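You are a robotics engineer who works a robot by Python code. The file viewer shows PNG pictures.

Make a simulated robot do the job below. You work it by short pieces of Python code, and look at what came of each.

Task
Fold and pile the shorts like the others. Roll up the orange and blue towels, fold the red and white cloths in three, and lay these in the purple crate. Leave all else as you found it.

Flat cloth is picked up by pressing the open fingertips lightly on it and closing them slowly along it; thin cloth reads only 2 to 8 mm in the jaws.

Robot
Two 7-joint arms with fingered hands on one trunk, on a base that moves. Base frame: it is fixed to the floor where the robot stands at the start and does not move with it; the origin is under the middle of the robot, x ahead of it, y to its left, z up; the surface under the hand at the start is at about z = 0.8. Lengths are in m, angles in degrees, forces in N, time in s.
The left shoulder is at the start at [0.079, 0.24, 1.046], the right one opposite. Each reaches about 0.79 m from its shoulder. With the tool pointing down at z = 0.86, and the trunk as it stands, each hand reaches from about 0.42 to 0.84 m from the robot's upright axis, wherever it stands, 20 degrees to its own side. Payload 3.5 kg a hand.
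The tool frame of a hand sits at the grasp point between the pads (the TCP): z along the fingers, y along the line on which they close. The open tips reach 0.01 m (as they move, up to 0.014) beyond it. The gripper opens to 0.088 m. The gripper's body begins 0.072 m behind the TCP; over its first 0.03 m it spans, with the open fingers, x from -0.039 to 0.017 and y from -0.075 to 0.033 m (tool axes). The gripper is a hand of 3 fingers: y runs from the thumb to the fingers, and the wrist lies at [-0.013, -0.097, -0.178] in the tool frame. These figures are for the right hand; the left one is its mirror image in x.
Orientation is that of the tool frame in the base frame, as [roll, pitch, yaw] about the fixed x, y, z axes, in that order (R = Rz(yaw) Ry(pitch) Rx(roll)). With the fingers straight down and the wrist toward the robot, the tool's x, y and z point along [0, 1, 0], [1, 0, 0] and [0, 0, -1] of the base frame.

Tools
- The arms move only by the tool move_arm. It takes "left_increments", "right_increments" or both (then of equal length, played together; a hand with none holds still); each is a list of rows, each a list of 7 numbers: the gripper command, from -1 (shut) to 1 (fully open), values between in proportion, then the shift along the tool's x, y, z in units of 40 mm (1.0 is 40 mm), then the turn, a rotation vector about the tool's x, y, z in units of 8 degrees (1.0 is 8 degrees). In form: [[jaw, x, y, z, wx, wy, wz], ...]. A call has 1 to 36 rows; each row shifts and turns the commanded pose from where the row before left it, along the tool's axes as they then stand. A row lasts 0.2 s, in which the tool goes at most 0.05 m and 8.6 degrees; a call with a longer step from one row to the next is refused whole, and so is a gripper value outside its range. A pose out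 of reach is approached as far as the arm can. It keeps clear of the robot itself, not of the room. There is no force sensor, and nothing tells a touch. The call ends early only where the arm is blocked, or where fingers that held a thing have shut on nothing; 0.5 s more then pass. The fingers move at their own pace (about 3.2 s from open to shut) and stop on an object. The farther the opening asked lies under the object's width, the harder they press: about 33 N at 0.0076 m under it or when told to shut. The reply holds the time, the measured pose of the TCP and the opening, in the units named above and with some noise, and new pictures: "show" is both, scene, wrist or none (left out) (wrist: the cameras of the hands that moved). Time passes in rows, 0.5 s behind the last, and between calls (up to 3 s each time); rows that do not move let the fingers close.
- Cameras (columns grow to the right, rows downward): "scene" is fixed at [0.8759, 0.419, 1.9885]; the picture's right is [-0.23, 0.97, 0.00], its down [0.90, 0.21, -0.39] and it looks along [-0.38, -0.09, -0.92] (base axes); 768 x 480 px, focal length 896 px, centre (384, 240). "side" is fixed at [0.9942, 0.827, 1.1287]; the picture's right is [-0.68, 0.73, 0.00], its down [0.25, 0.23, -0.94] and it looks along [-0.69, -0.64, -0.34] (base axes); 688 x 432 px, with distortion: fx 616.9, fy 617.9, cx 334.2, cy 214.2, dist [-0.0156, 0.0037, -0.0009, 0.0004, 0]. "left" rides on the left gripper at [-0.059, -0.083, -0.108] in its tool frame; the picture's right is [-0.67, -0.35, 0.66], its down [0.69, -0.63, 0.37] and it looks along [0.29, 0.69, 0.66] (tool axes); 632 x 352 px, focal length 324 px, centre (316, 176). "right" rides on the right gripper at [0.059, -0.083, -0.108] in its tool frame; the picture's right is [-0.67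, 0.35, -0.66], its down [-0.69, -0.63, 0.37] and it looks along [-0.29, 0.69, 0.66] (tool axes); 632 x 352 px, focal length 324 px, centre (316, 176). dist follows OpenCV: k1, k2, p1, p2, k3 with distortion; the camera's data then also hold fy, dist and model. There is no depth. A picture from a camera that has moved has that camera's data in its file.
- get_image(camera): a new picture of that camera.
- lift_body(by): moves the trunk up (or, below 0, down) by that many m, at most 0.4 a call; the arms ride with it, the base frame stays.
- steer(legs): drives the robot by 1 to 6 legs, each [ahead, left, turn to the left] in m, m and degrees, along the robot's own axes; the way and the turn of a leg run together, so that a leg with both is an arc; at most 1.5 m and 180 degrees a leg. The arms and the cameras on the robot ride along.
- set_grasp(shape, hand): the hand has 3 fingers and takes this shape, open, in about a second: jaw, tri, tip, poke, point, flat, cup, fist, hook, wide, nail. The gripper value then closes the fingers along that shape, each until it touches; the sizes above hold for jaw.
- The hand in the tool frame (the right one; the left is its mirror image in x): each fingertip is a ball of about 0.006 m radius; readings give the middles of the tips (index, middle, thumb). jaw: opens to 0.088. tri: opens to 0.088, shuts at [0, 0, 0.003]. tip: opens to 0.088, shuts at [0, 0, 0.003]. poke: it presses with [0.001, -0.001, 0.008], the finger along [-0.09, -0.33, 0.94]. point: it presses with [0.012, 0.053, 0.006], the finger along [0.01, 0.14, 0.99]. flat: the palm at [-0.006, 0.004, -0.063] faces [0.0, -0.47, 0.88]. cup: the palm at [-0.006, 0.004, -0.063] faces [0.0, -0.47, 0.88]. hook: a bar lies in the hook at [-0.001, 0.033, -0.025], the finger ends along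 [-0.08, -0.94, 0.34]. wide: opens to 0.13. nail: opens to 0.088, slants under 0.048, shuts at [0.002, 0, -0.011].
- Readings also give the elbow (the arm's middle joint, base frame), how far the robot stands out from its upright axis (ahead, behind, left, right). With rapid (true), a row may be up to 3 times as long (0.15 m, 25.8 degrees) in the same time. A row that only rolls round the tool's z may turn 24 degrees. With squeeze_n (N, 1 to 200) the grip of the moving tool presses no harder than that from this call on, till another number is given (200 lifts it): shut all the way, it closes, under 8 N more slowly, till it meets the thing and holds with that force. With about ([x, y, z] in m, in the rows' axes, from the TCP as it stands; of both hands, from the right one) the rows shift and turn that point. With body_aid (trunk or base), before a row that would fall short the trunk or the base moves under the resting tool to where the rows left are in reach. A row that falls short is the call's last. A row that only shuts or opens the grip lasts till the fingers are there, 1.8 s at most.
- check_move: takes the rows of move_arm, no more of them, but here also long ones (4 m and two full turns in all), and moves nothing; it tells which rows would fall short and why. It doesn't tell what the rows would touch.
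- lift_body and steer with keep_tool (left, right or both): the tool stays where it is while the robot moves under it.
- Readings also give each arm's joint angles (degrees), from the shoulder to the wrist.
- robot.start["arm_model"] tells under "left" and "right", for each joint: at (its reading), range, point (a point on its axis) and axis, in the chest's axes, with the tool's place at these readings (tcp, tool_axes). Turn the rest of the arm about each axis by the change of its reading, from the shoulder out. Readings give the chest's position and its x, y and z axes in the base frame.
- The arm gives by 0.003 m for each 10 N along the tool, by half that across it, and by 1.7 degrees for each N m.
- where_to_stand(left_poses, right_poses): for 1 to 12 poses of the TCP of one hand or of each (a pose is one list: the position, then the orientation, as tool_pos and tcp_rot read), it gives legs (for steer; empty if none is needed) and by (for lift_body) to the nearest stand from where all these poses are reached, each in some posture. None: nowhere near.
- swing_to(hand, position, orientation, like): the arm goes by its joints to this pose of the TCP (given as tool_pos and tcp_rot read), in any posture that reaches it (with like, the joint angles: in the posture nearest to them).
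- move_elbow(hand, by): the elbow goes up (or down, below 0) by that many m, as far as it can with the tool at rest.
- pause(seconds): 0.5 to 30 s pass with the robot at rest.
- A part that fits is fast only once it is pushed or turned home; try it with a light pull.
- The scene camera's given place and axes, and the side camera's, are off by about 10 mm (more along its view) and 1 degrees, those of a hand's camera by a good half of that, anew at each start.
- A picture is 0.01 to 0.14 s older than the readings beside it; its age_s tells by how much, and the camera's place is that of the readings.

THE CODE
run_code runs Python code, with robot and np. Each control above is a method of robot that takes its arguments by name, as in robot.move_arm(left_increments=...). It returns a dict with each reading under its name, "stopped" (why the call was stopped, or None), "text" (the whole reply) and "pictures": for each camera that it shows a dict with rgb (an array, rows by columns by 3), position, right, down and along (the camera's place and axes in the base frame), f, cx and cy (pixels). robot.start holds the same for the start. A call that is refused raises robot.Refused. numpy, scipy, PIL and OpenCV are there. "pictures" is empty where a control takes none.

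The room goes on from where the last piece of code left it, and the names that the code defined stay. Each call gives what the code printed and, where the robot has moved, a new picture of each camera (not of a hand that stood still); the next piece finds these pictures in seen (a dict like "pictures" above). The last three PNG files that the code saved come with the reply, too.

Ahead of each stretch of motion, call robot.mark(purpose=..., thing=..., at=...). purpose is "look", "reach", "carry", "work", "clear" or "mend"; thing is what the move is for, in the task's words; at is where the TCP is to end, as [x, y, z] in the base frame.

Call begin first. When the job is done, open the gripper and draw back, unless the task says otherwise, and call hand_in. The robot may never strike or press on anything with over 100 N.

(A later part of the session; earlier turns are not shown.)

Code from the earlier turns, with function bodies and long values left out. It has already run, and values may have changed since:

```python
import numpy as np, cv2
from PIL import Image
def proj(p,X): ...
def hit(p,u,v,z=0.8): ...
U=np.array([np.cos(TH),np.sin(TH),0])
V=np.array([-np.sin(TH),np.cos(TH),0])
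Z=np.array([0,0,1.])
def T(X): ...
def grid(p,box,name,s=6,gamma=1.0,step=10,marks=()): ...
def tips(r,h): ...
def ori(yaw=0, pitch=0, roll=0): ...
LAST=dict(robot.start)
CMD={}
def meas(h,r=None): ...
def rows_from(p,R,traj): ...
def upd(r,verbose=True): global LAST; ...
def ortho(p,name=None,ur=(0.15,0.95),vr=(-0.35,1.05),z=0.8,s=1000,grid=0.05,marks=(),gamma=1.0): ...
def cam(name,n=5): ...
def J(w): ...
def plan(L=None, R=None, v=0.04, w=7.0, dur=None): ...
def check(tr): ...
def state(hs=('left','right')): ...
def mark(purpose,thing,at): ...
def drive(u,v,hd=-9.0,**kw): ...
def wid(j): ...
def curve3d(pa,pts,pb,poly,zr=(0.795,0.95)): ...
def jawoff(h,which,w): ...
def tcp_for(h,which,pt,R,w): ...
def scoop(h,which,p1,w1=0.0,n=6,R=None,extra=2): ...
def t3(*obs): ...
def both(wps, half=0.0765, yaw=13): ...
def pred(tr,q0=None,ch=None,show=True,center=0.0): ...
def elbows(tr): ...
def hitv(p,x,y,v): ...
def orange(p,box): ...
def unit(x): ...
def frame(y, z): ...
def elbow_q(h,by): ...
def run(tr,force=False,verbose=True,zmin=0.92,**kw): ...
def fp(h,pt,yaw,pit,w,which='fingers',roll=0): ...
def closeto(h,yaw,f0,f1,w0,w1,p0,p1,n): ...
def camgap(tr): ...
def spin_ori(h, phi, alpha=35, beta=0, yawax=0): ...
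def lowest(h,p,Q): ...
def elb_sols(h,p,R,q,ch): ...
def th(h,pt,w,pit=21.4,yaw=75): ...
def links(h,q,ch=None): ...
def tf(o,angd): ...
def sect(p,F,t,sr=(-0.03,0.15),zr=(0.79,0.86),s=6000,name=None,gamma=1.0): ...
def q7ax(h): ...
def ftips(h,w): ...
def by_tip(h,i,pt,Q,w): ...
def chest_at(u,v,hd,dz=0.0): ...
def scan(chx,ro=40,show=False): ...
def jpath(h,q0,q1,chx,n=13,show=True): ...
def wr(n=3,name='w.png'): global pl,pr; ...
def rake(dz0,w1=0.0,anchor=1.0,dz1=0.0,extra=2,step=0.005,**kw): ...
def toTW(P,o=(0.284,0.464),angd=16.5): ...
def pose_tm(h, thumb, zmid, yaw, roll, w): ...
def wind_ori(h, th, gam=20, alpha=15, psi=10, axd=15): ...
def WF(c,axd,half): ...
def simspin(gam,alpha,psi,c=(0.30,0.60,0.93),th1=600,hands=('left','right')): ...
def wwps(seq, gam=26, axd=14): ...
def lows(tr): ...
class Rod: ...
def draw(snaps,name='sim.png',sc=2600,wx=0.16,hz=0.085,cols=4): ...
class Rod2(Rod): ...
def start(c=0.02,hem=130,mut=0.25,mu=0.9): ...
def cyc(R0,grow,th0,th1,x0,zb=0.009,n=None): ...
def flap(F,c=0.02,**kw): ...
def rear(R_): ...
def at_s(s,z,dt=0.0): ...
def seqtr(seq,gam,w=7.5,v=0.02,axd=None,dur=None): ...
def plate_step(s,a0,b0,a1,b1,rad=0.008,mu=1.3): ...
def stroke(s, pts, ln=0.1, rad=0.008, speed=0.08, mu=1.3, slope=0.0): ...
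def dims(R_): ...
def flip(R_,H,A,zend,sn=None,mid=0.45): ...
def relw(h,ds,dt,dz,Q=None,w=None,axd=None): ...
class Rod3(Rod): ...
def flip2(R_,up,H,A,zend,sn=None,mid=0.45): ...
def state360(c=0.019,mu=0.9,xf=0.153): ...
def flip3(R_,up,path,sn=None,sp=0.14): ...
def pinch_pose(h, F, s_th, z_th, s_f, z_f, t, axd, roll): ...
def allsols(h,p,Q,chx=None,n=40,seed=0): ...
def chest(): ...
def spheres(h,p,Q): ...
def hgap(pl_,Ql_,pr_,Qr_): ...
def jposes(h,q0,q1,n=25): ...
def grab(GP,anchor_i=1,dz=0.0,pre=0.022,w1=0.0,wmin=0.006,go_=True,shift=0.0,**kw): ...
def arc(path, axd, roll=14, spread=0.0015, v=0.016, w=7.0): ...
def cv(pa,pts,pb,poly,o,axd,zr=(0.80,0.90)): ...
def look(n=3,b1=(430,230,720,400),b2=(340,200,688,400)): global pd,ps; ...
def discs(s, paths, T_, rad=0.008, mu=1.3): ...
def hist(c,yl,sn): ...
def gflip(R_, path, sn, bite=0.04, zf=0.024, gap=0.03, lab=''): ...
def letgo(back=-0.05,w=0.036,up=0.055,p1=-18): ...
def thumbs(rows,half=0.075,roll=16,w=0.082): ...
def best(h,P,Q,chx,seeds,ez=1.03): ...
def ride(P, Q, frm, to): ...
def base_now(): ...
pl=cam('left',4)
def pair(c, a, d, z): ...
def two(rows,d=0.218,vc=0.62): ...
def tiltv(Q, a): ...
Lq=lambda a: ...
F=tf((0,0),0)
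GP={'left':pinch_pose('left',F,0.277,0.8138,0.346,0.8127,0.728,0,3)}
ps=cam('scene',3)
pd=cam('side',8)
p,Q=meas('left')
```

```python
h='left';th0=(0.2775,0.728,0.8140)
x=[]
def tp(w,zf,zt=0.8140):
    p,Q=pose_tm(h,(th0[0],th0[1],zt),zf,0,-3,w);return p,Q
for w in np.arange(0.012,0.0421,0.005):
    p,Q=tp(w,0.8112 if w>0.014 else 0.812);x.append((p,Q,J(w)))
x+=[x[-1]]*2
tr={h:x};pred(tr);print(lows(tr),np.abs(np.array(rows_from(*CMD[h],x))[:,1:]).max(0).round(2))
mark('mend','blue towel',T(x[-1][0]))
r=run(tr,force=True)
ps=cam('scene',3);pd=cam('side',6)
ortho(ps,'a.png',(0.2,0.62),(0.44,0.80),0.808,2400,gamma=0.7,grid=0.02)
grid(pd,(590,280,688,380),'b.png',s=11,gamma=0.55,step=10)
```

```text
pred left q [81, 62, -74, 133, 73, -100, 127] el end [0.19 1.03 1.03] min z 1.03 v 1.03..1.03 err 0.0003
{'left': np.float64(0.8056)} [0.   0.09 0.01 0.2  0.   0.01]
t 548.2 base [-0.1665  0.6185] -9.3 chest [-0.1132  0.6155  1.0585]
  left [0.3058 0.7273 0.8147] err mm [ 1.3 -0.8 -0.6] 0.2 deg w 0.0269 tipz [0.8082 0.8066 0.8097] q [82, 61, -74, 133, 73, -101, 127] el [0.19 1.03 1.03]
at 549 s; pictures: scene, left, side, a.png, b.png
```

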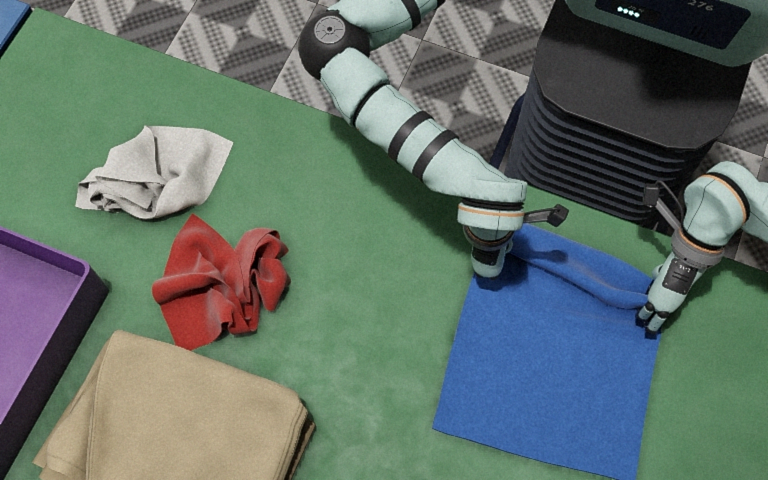

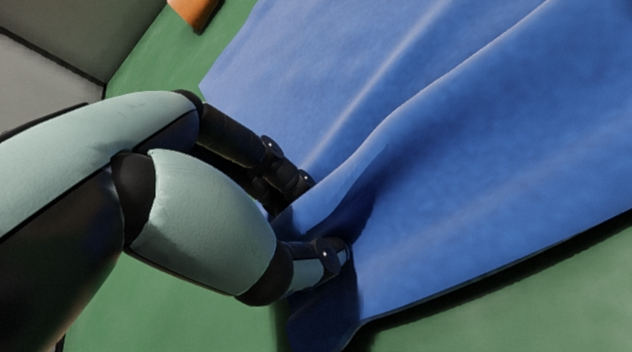

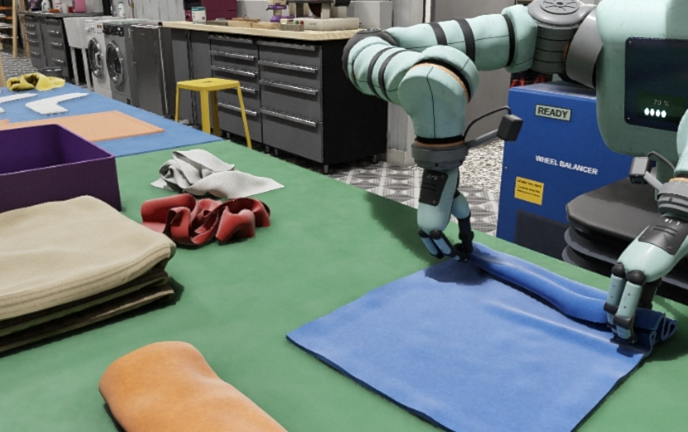

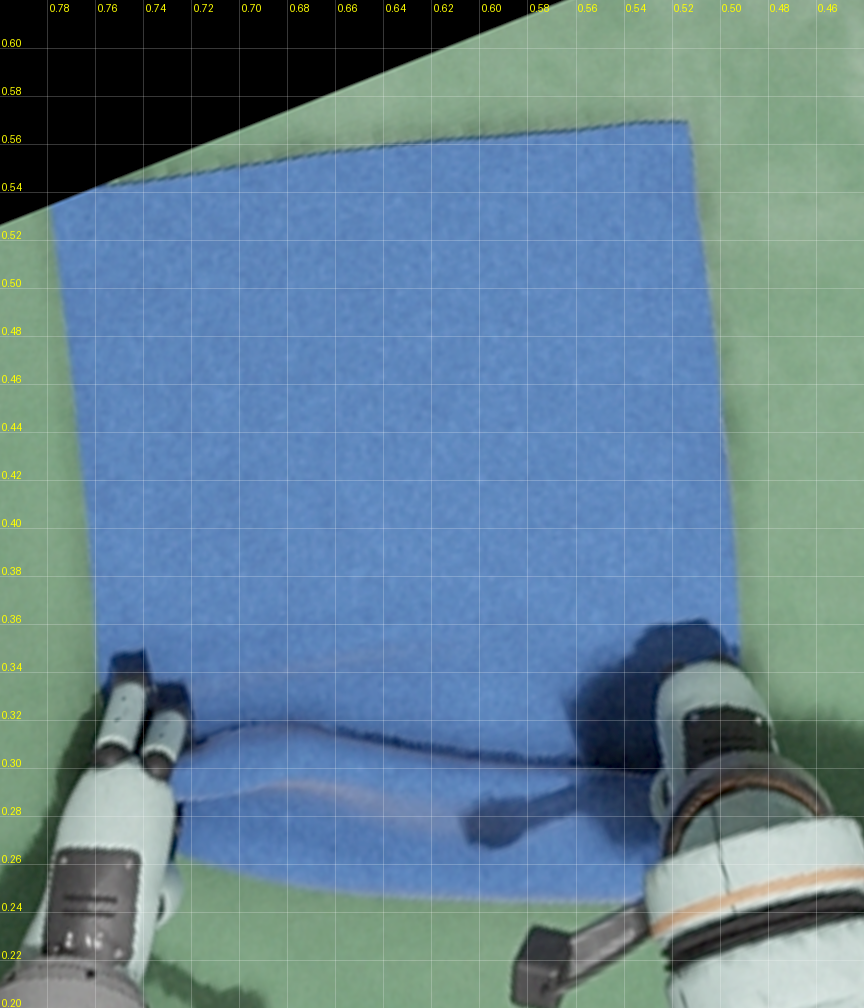

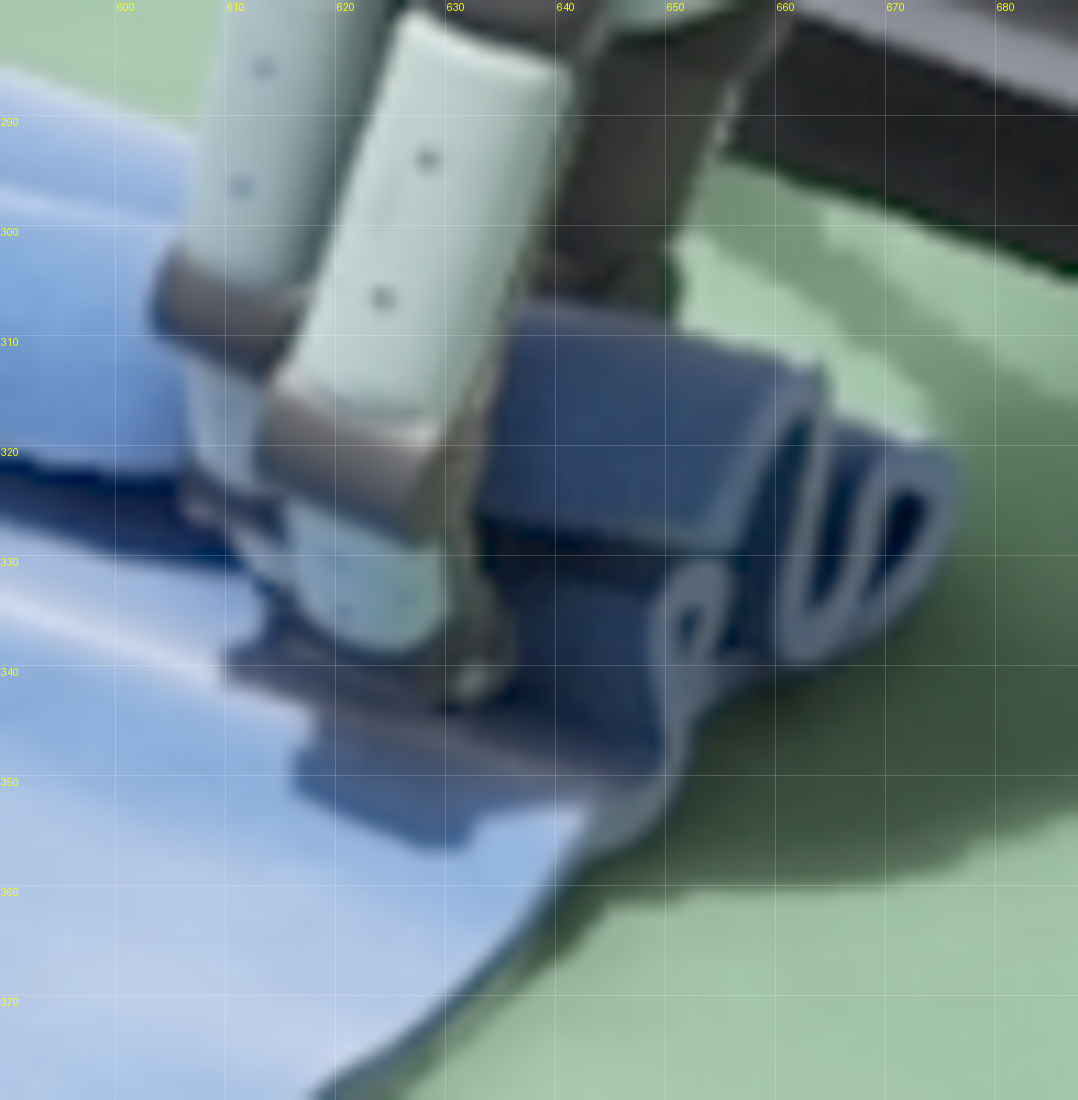

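```python
r=robot.get_image(camera='left');print([k for k in r.keys()])
print(r.get('left_width'),r['text'][:1500])
```

```text
['stopped', 'text', 'taken', 'pictures']
None taken
at 549 s; pictures: none, as the robot has not moved
```

```python
r=robot.pause(seconds=0.5);upd(r,False);state()
print([T(x) for x in tips(LAST,'left')])
pd=cam('side',6);grid(pd,(590,280,688,380),'b.png',s=11,gamma=0.55,step=10)
sect(pd,F,0.758,(0.23,0.39),(0.79,0.86),s=6000,name='a.png',gamma=0.6);wr()
```

```text
t 549.2 base [-0.1665  0.6185] -9.3 chest [-0.1131  0.6154  1.0585]
  left [0.306  0.7271 0.815 ] err mm [ 1.4 -1.  -0.3] 0.2 deg w 0.0138 tipz [0.8056 0.8056 0.8079] q [82, 61, -74, 133, 73, -101, 127] el [0.19 1.03 1.03]
  right [0.2984 0.5125 0.8273] err mm [ 1.4 -0.5 -0.7] 0.4 deg w 0.0006 tipz [0.8119 0.8194 0.8208] q [86, 51, -67, 104, 122, -108, 105] el [0.2  0.23 1.03]
[array([0.3154, 0.7214, 0.8116]), array([0.3179, 0.7363, 0.8116]), array([0.2918, 0.7277, 0.8139])]
at 549 s; pictures: scene, left, side, b.png, a.png, w.png
```

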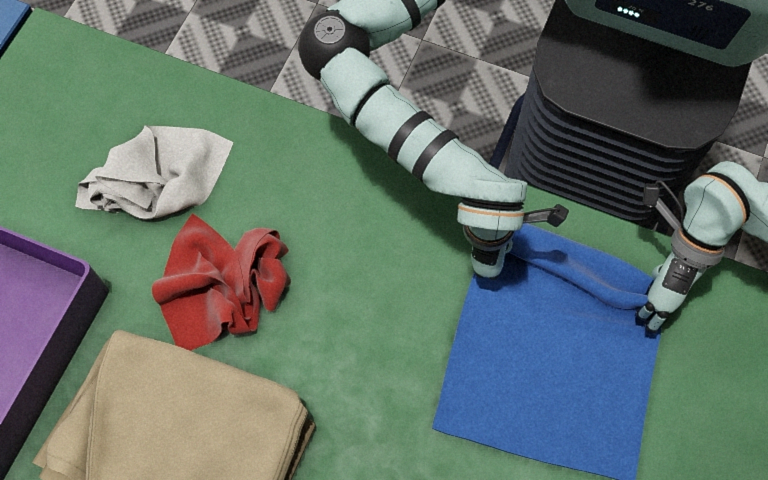

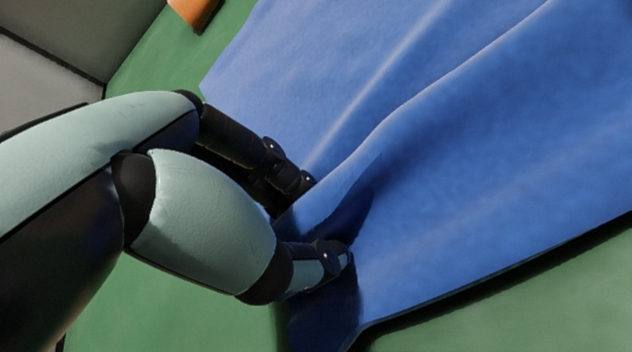

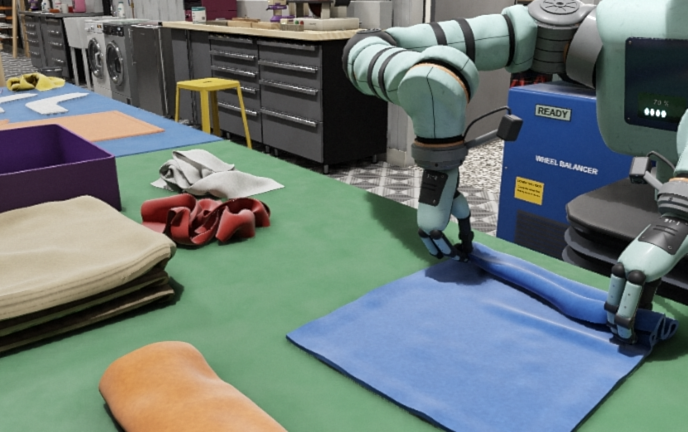

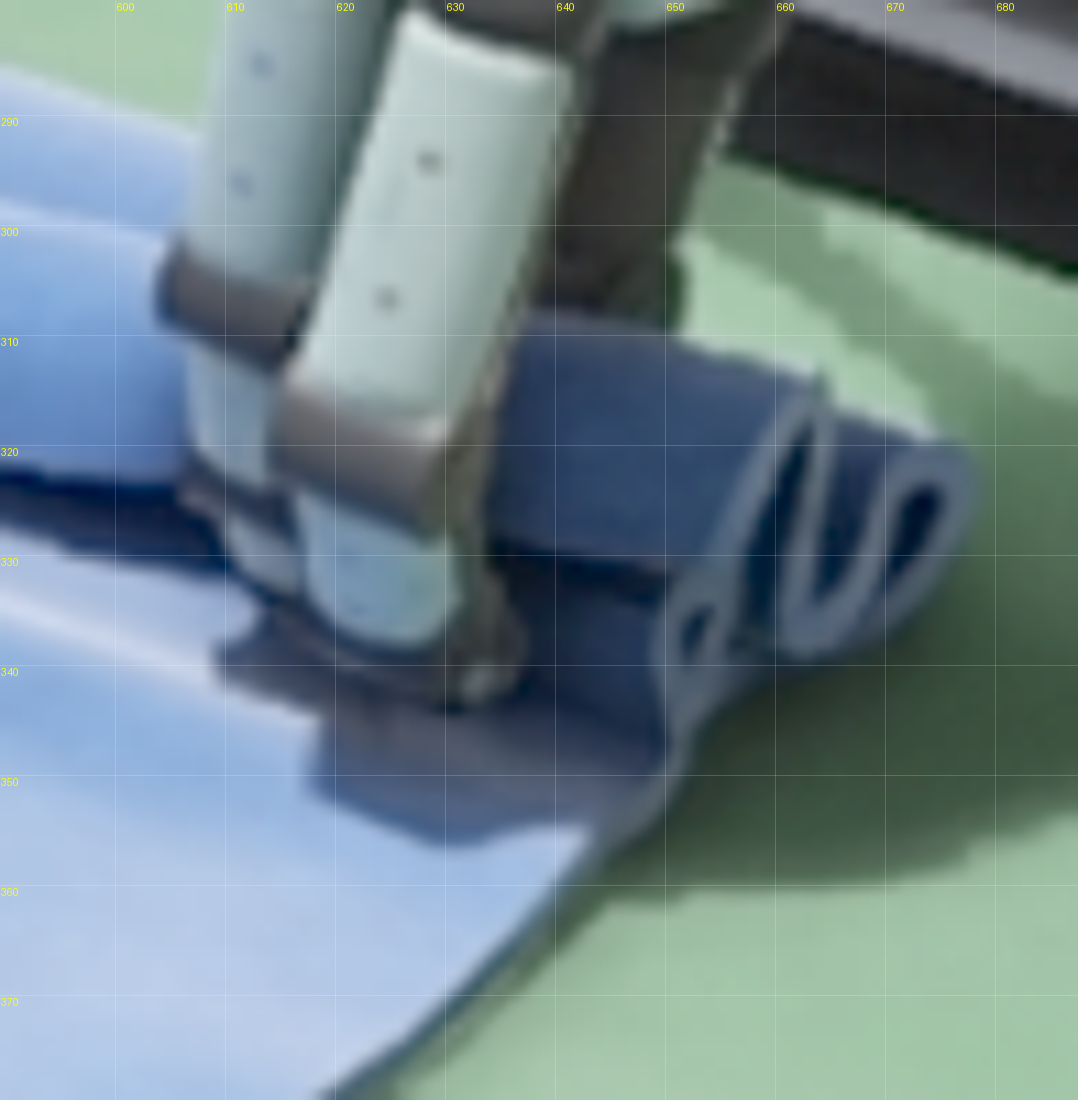

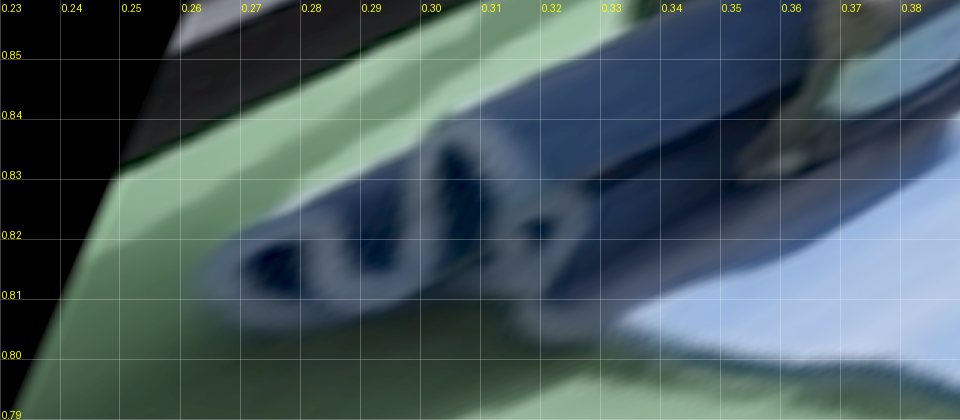

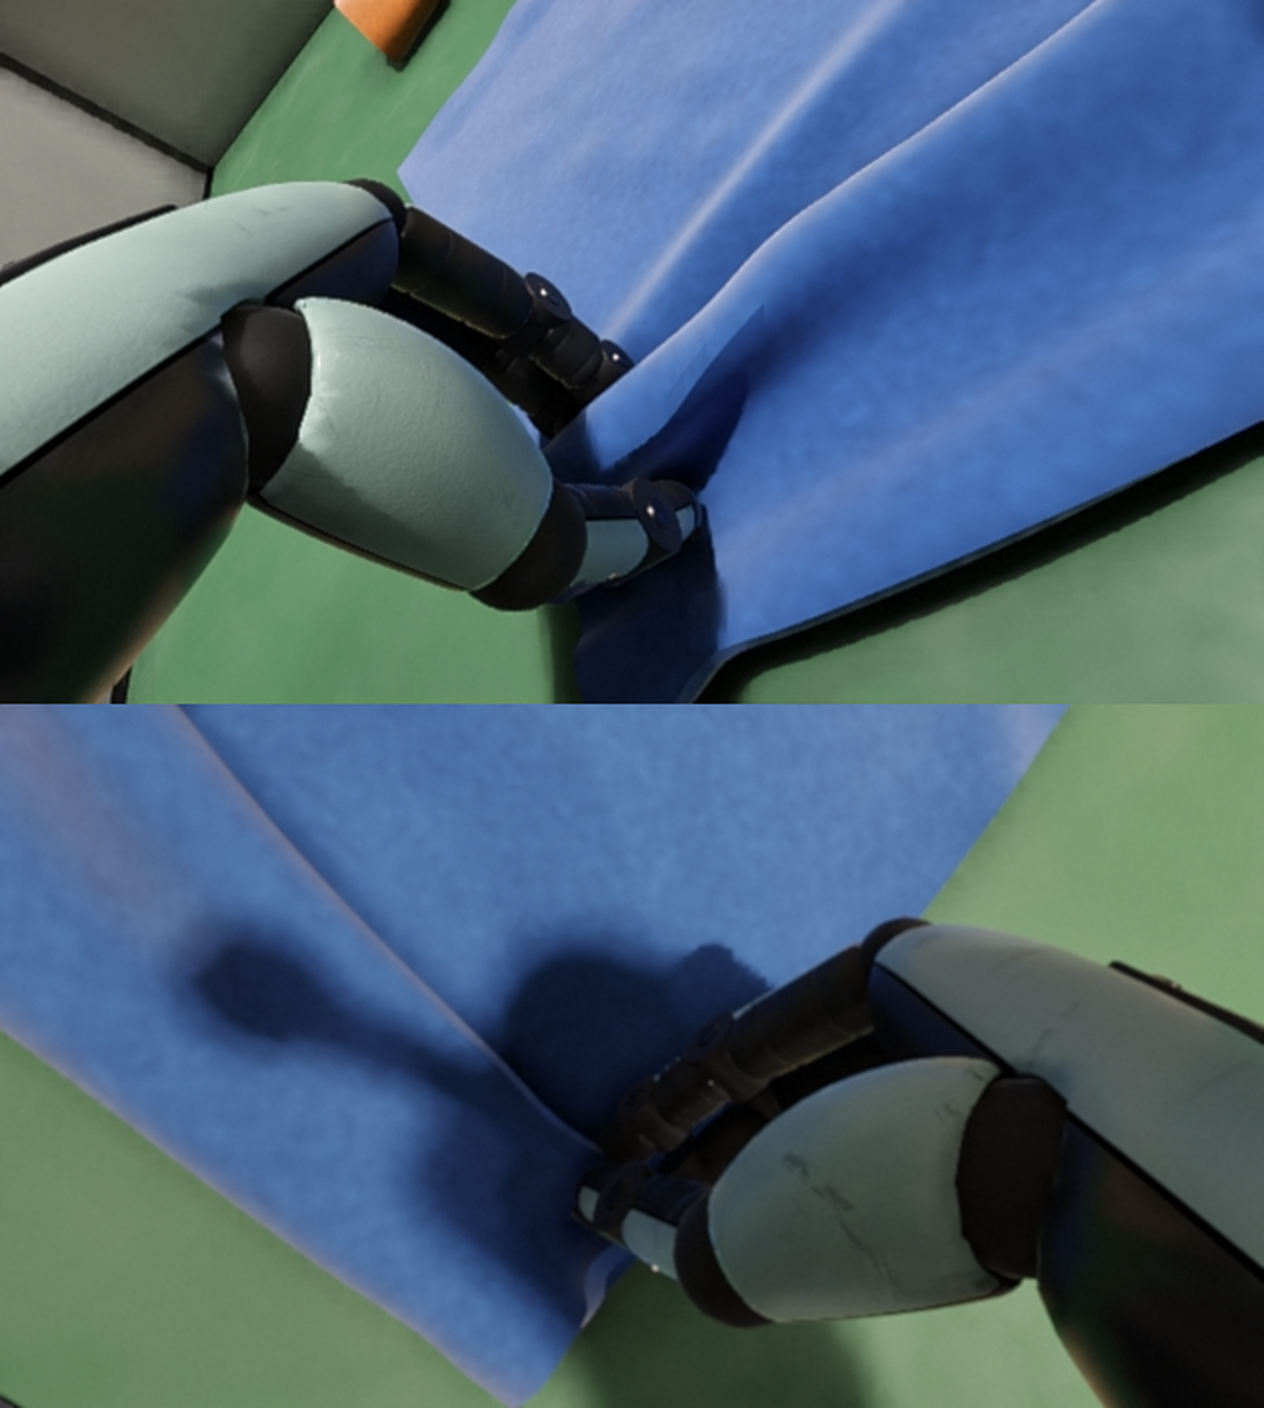

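```python
Q=ori(0,4,-4)
tr=plan(L=[((0.304,0.728,0.821),None,J(0.032)),((0.302,0.728,0.832),Q,J(0.032))],v=0.006,dur=[3,3])
mark('mend','blue towel',(0.302,0.728,0.832))
r=run(tr)
pd=cam('side',6);grid(pd,(590,280,688,380),'b.png',s=11,gamma=0.55,step=10);wr()
print([T(x) for x in tips(LAST,'left')])
```

```text
t 551.5 base [-0.1665  0.6185] -9.3 chest [-0.1124  0.6155  1.0572]
  left [0.3035 0.7266 0.8311] err mm [ 1.5 -1.4 -0.9] 0.3 deg w 0.032 tipz [0.8242 0.8229 0.821 ] q [83, 63, -75, 138, 69, -103, 132] el [0.19 1.04 1.04]
[array([0.3258, 0.7218, 0.8302]), array([0.3252, 0.7356, 0.8289]), array([0.2805, 0.7261, 0.827 ])]
at 551 s; pictures: scene, left, side, b.png, w.png
```

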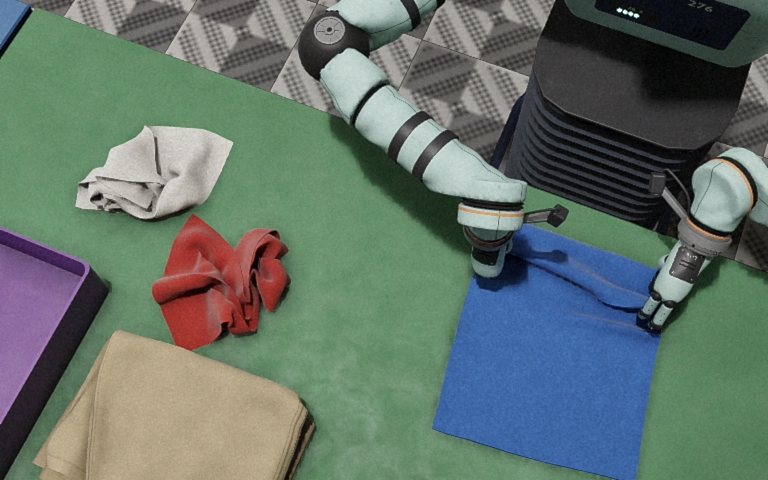

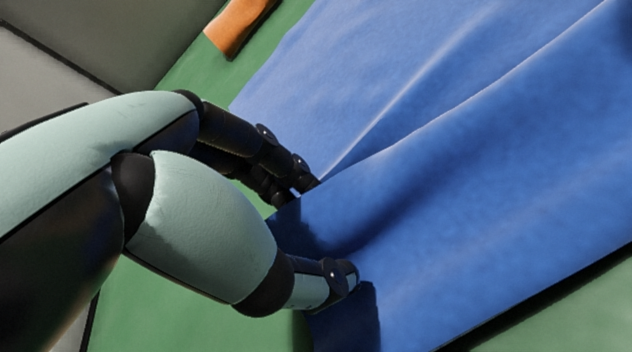

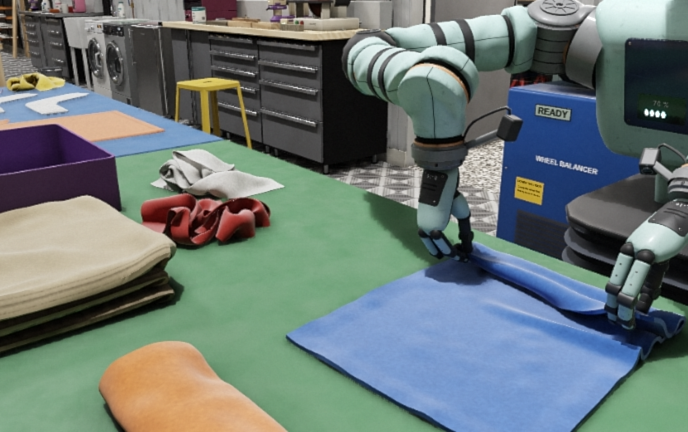

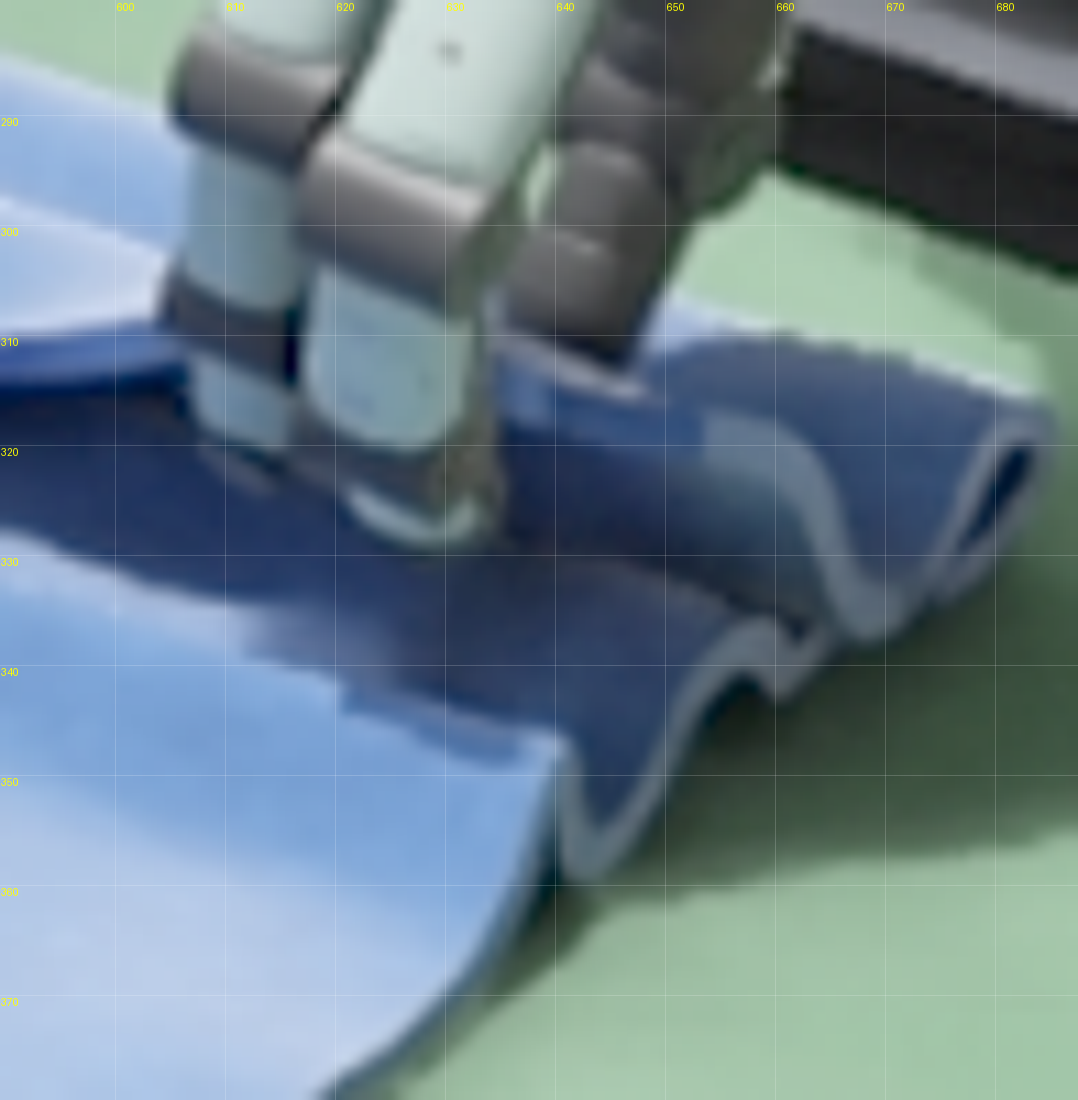

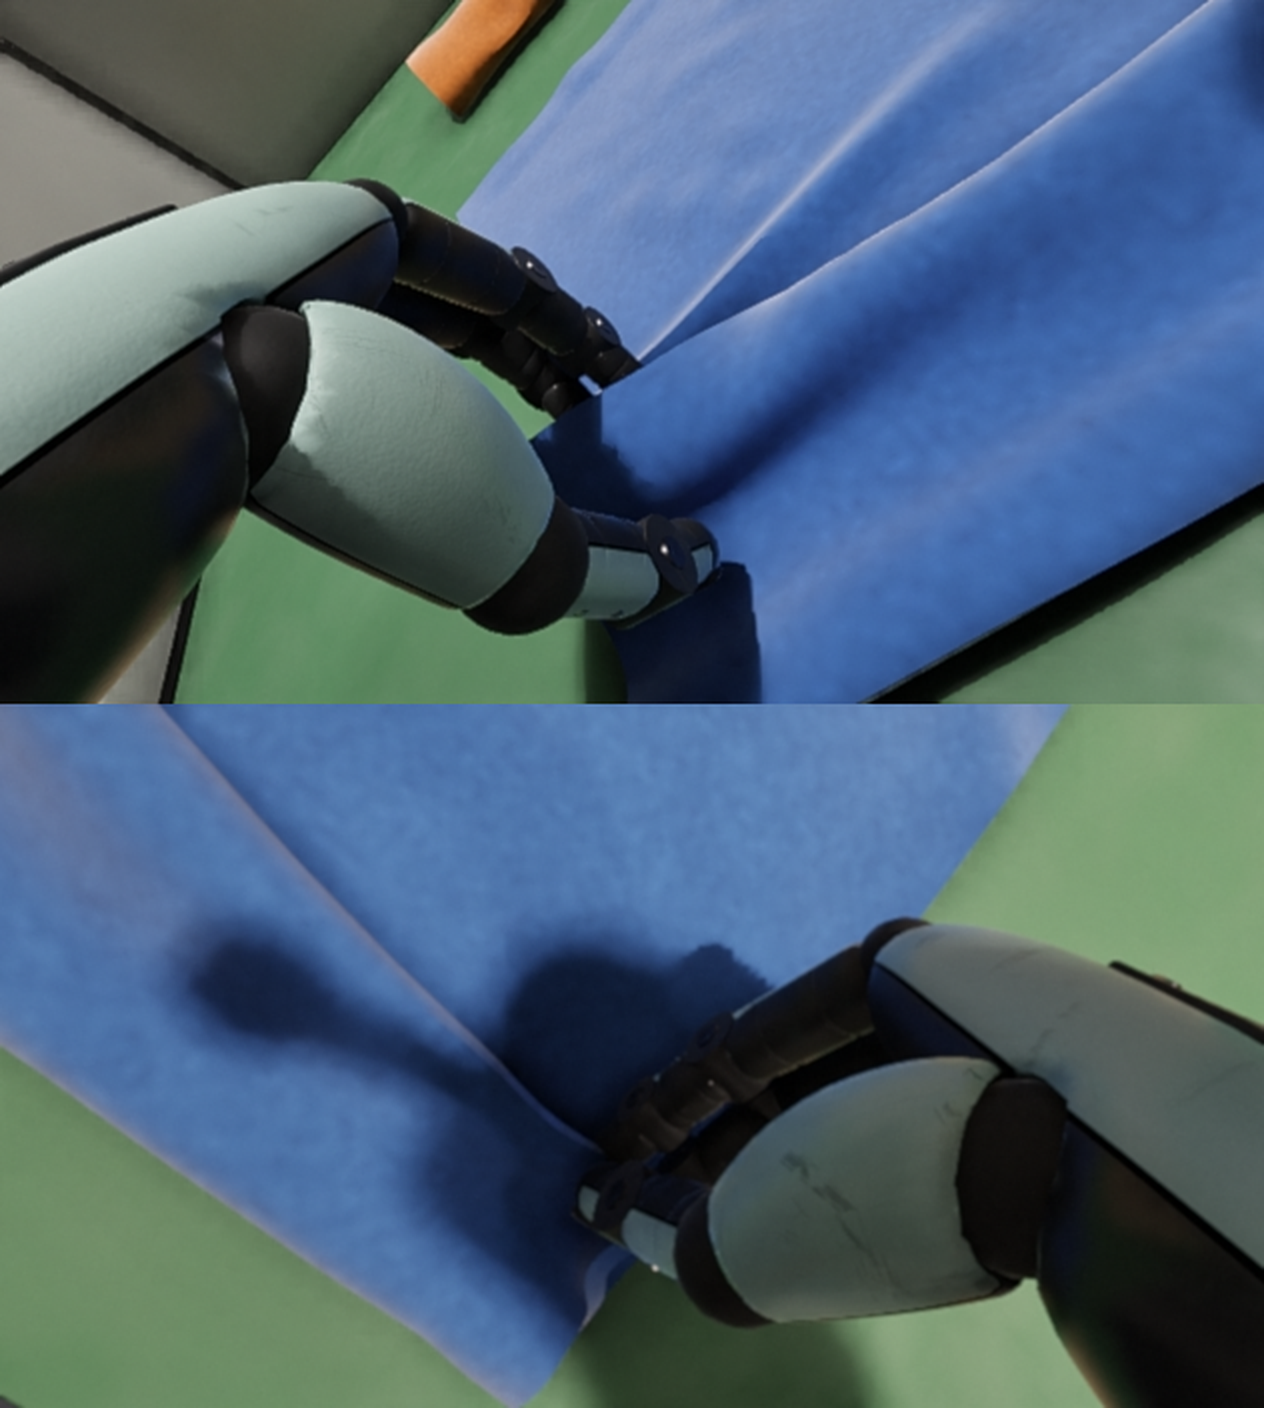

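```python
ps=cam('scene',4)
ortho(ps,'b.png',(0.2,0.42),(0.44,0.80),0.825,3400,gamma=0.7,grid=0.02)
a=sect(pd,F,0.754,(0.23,0.39),(0.79,0.86),s=6000,gamma=0.6);b=sect(pd,F,0.760,(0.23,0.39),(0.79,0.86),s=6000,gamma=0.6)
Image.fromarray(np.concatenate([a,b],0)).save('a.png')
grid(pd,(440,220,688,400),'c.png',s=5,gamma=0.6,step=20)
for x in tips(LAST,'left'): print(proj(pd,x).round(1))
```

```text
[614.  316.2]
[628.  322.7]
[640.5 306.4]
at 551 s; pictures: b.png, a.png, c.png
```

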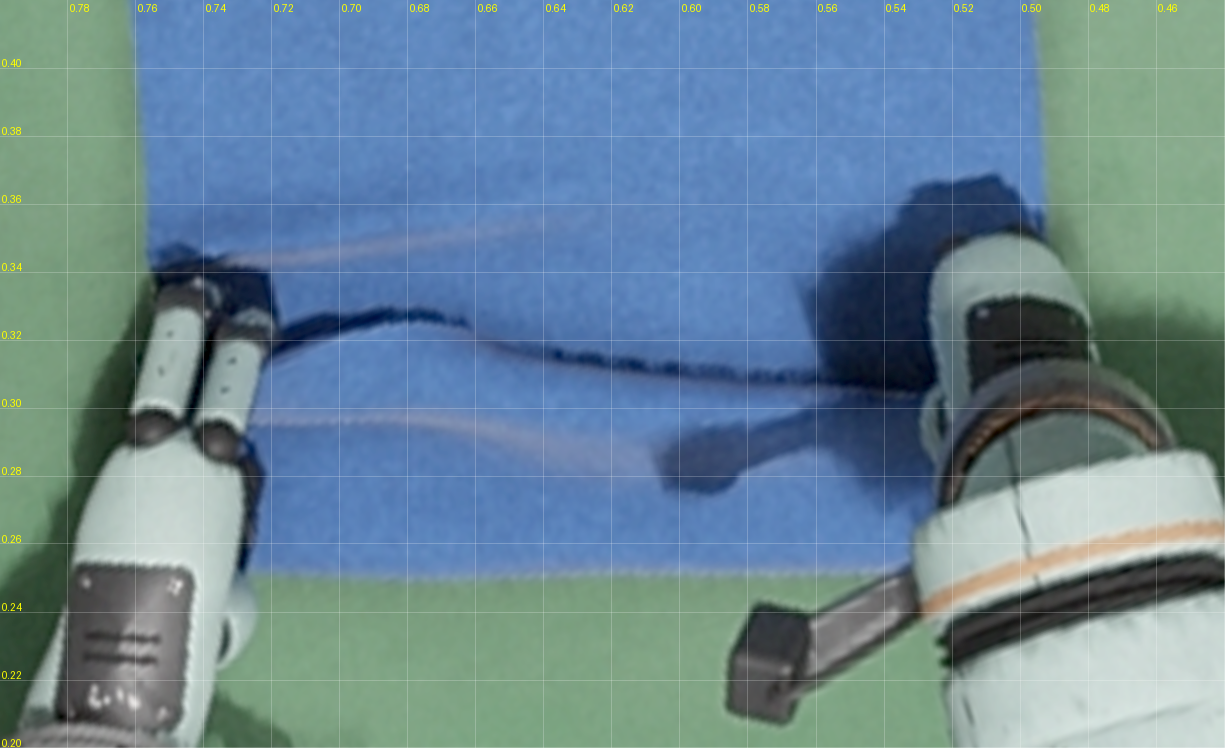

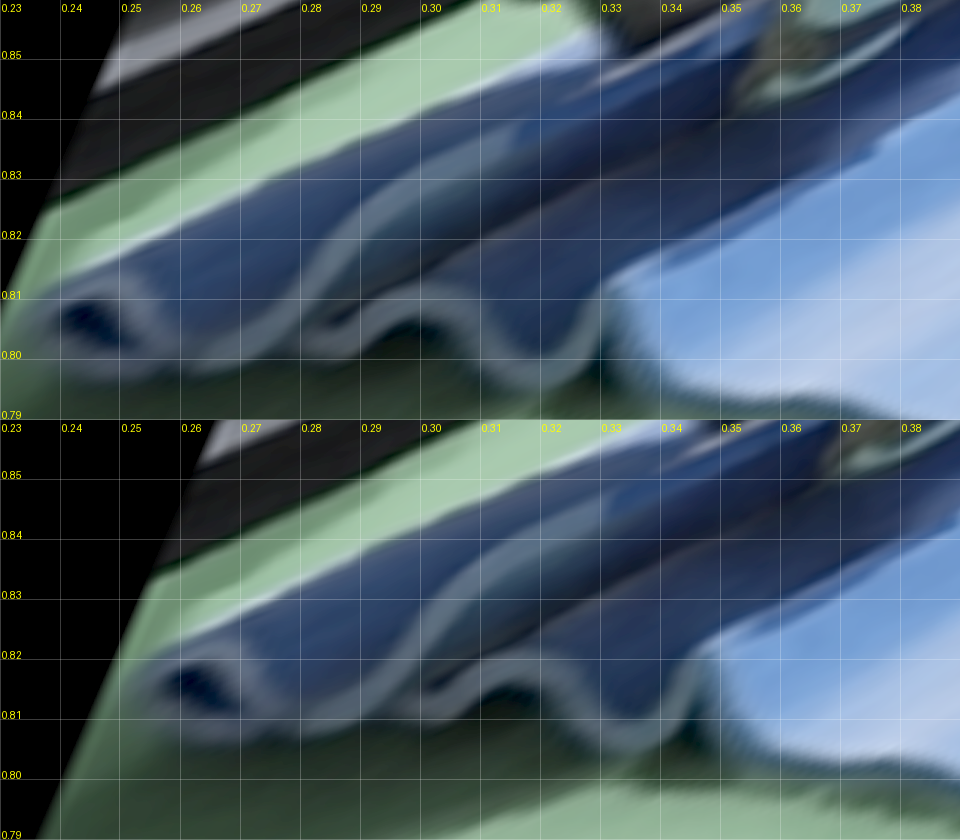

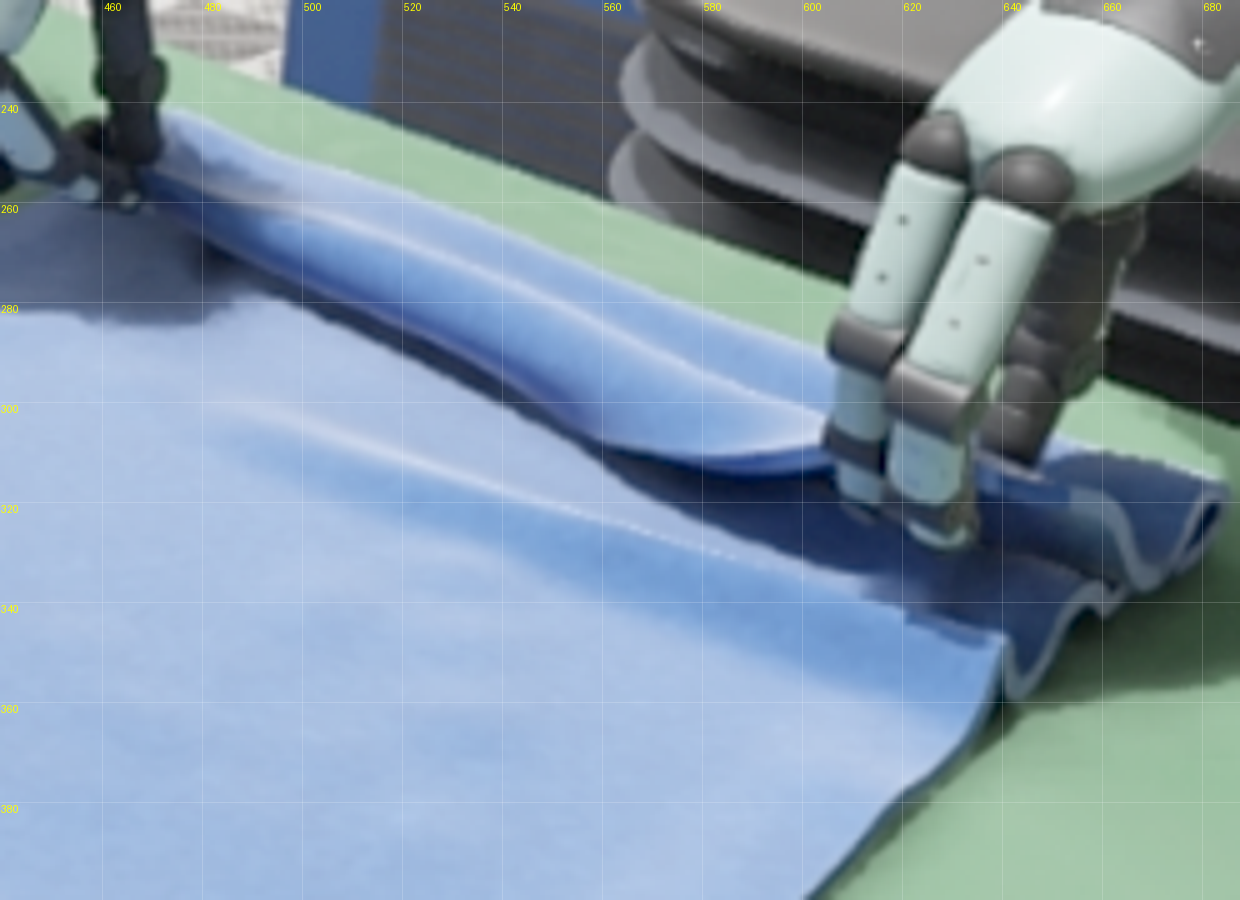

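```python
Q=ori(0,0,-4)
WL=[((0.318,0.728,0.843),ori(0,0,-4),J(0.04)),((0.355,0.728,0.852),Q,J(0.036)),((0.392,0.728,0.835),Q,J(0.032)),((0.397,0.728,0.8128),Q,None)]
tr1=plan(L=WL,v=[0.012,0.025,0.025,0.012])
x=list(tr1['left']);p,Qq,j=x[-1];x+=[x[-1]]
for k in range(1,5):x.append((p+U*0.027*k/4-V*0.004*k/4,Qq,j))
x+=[x[-1]]
p=x[-1][0]
for k,(du,dz) in enumerate([(0.0,0.008),(-0.008,0.022),(-0.03,0.036),(-0.06,0.042),(-0.088,0.042),(-0.105,0.04),(-0.11,0.039)]):x.append((p+U*du+Z*dz+V*0.004*k/6,Qq,J(0.032 if k<2 else 0.05)))
tr={'left':x};pred(tr);print(len(x),lows(tr),camgap(tr).min())
mark('mend','blue towel',T(x[-1][0]))
r=run(tr)
ps=cam('scene',3);pd=cam('side',6)
ortho(ps,'a.png',(0.2,0.62),(0.44,0.80),0.808,2400,gamma=0.7,grid=0.02)
grid(pd,(440,220,688,400),'b.png',s=5,gamma=0.6,step=20);wr()
```

```text
pred left q [87, 64, -72, 134, 78, -99, 126] el end [0.19 1.04 1.06] min z 1.02 v 1.01..1.04 err 0.0002
21 {'left': np.float64(0.8032)} 0.10278378104867714
t 556.2 base [-0.1665  0.6185] -9.2 chest [-0.1128  0.6155  1.0581]
  left [0.3151 0.7268 0.8509] err mm [ 1.1 -1.2 -0.9] 0.2 deg w 0.0506 tipz [0.8411 0.8402 0.8416] q [87, 64, -72, 134, 78, -100, 126] el [0.19 1.04 1.06]
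at 556 s; pictures: scene, left, side, a.png, b.png, w.png
```

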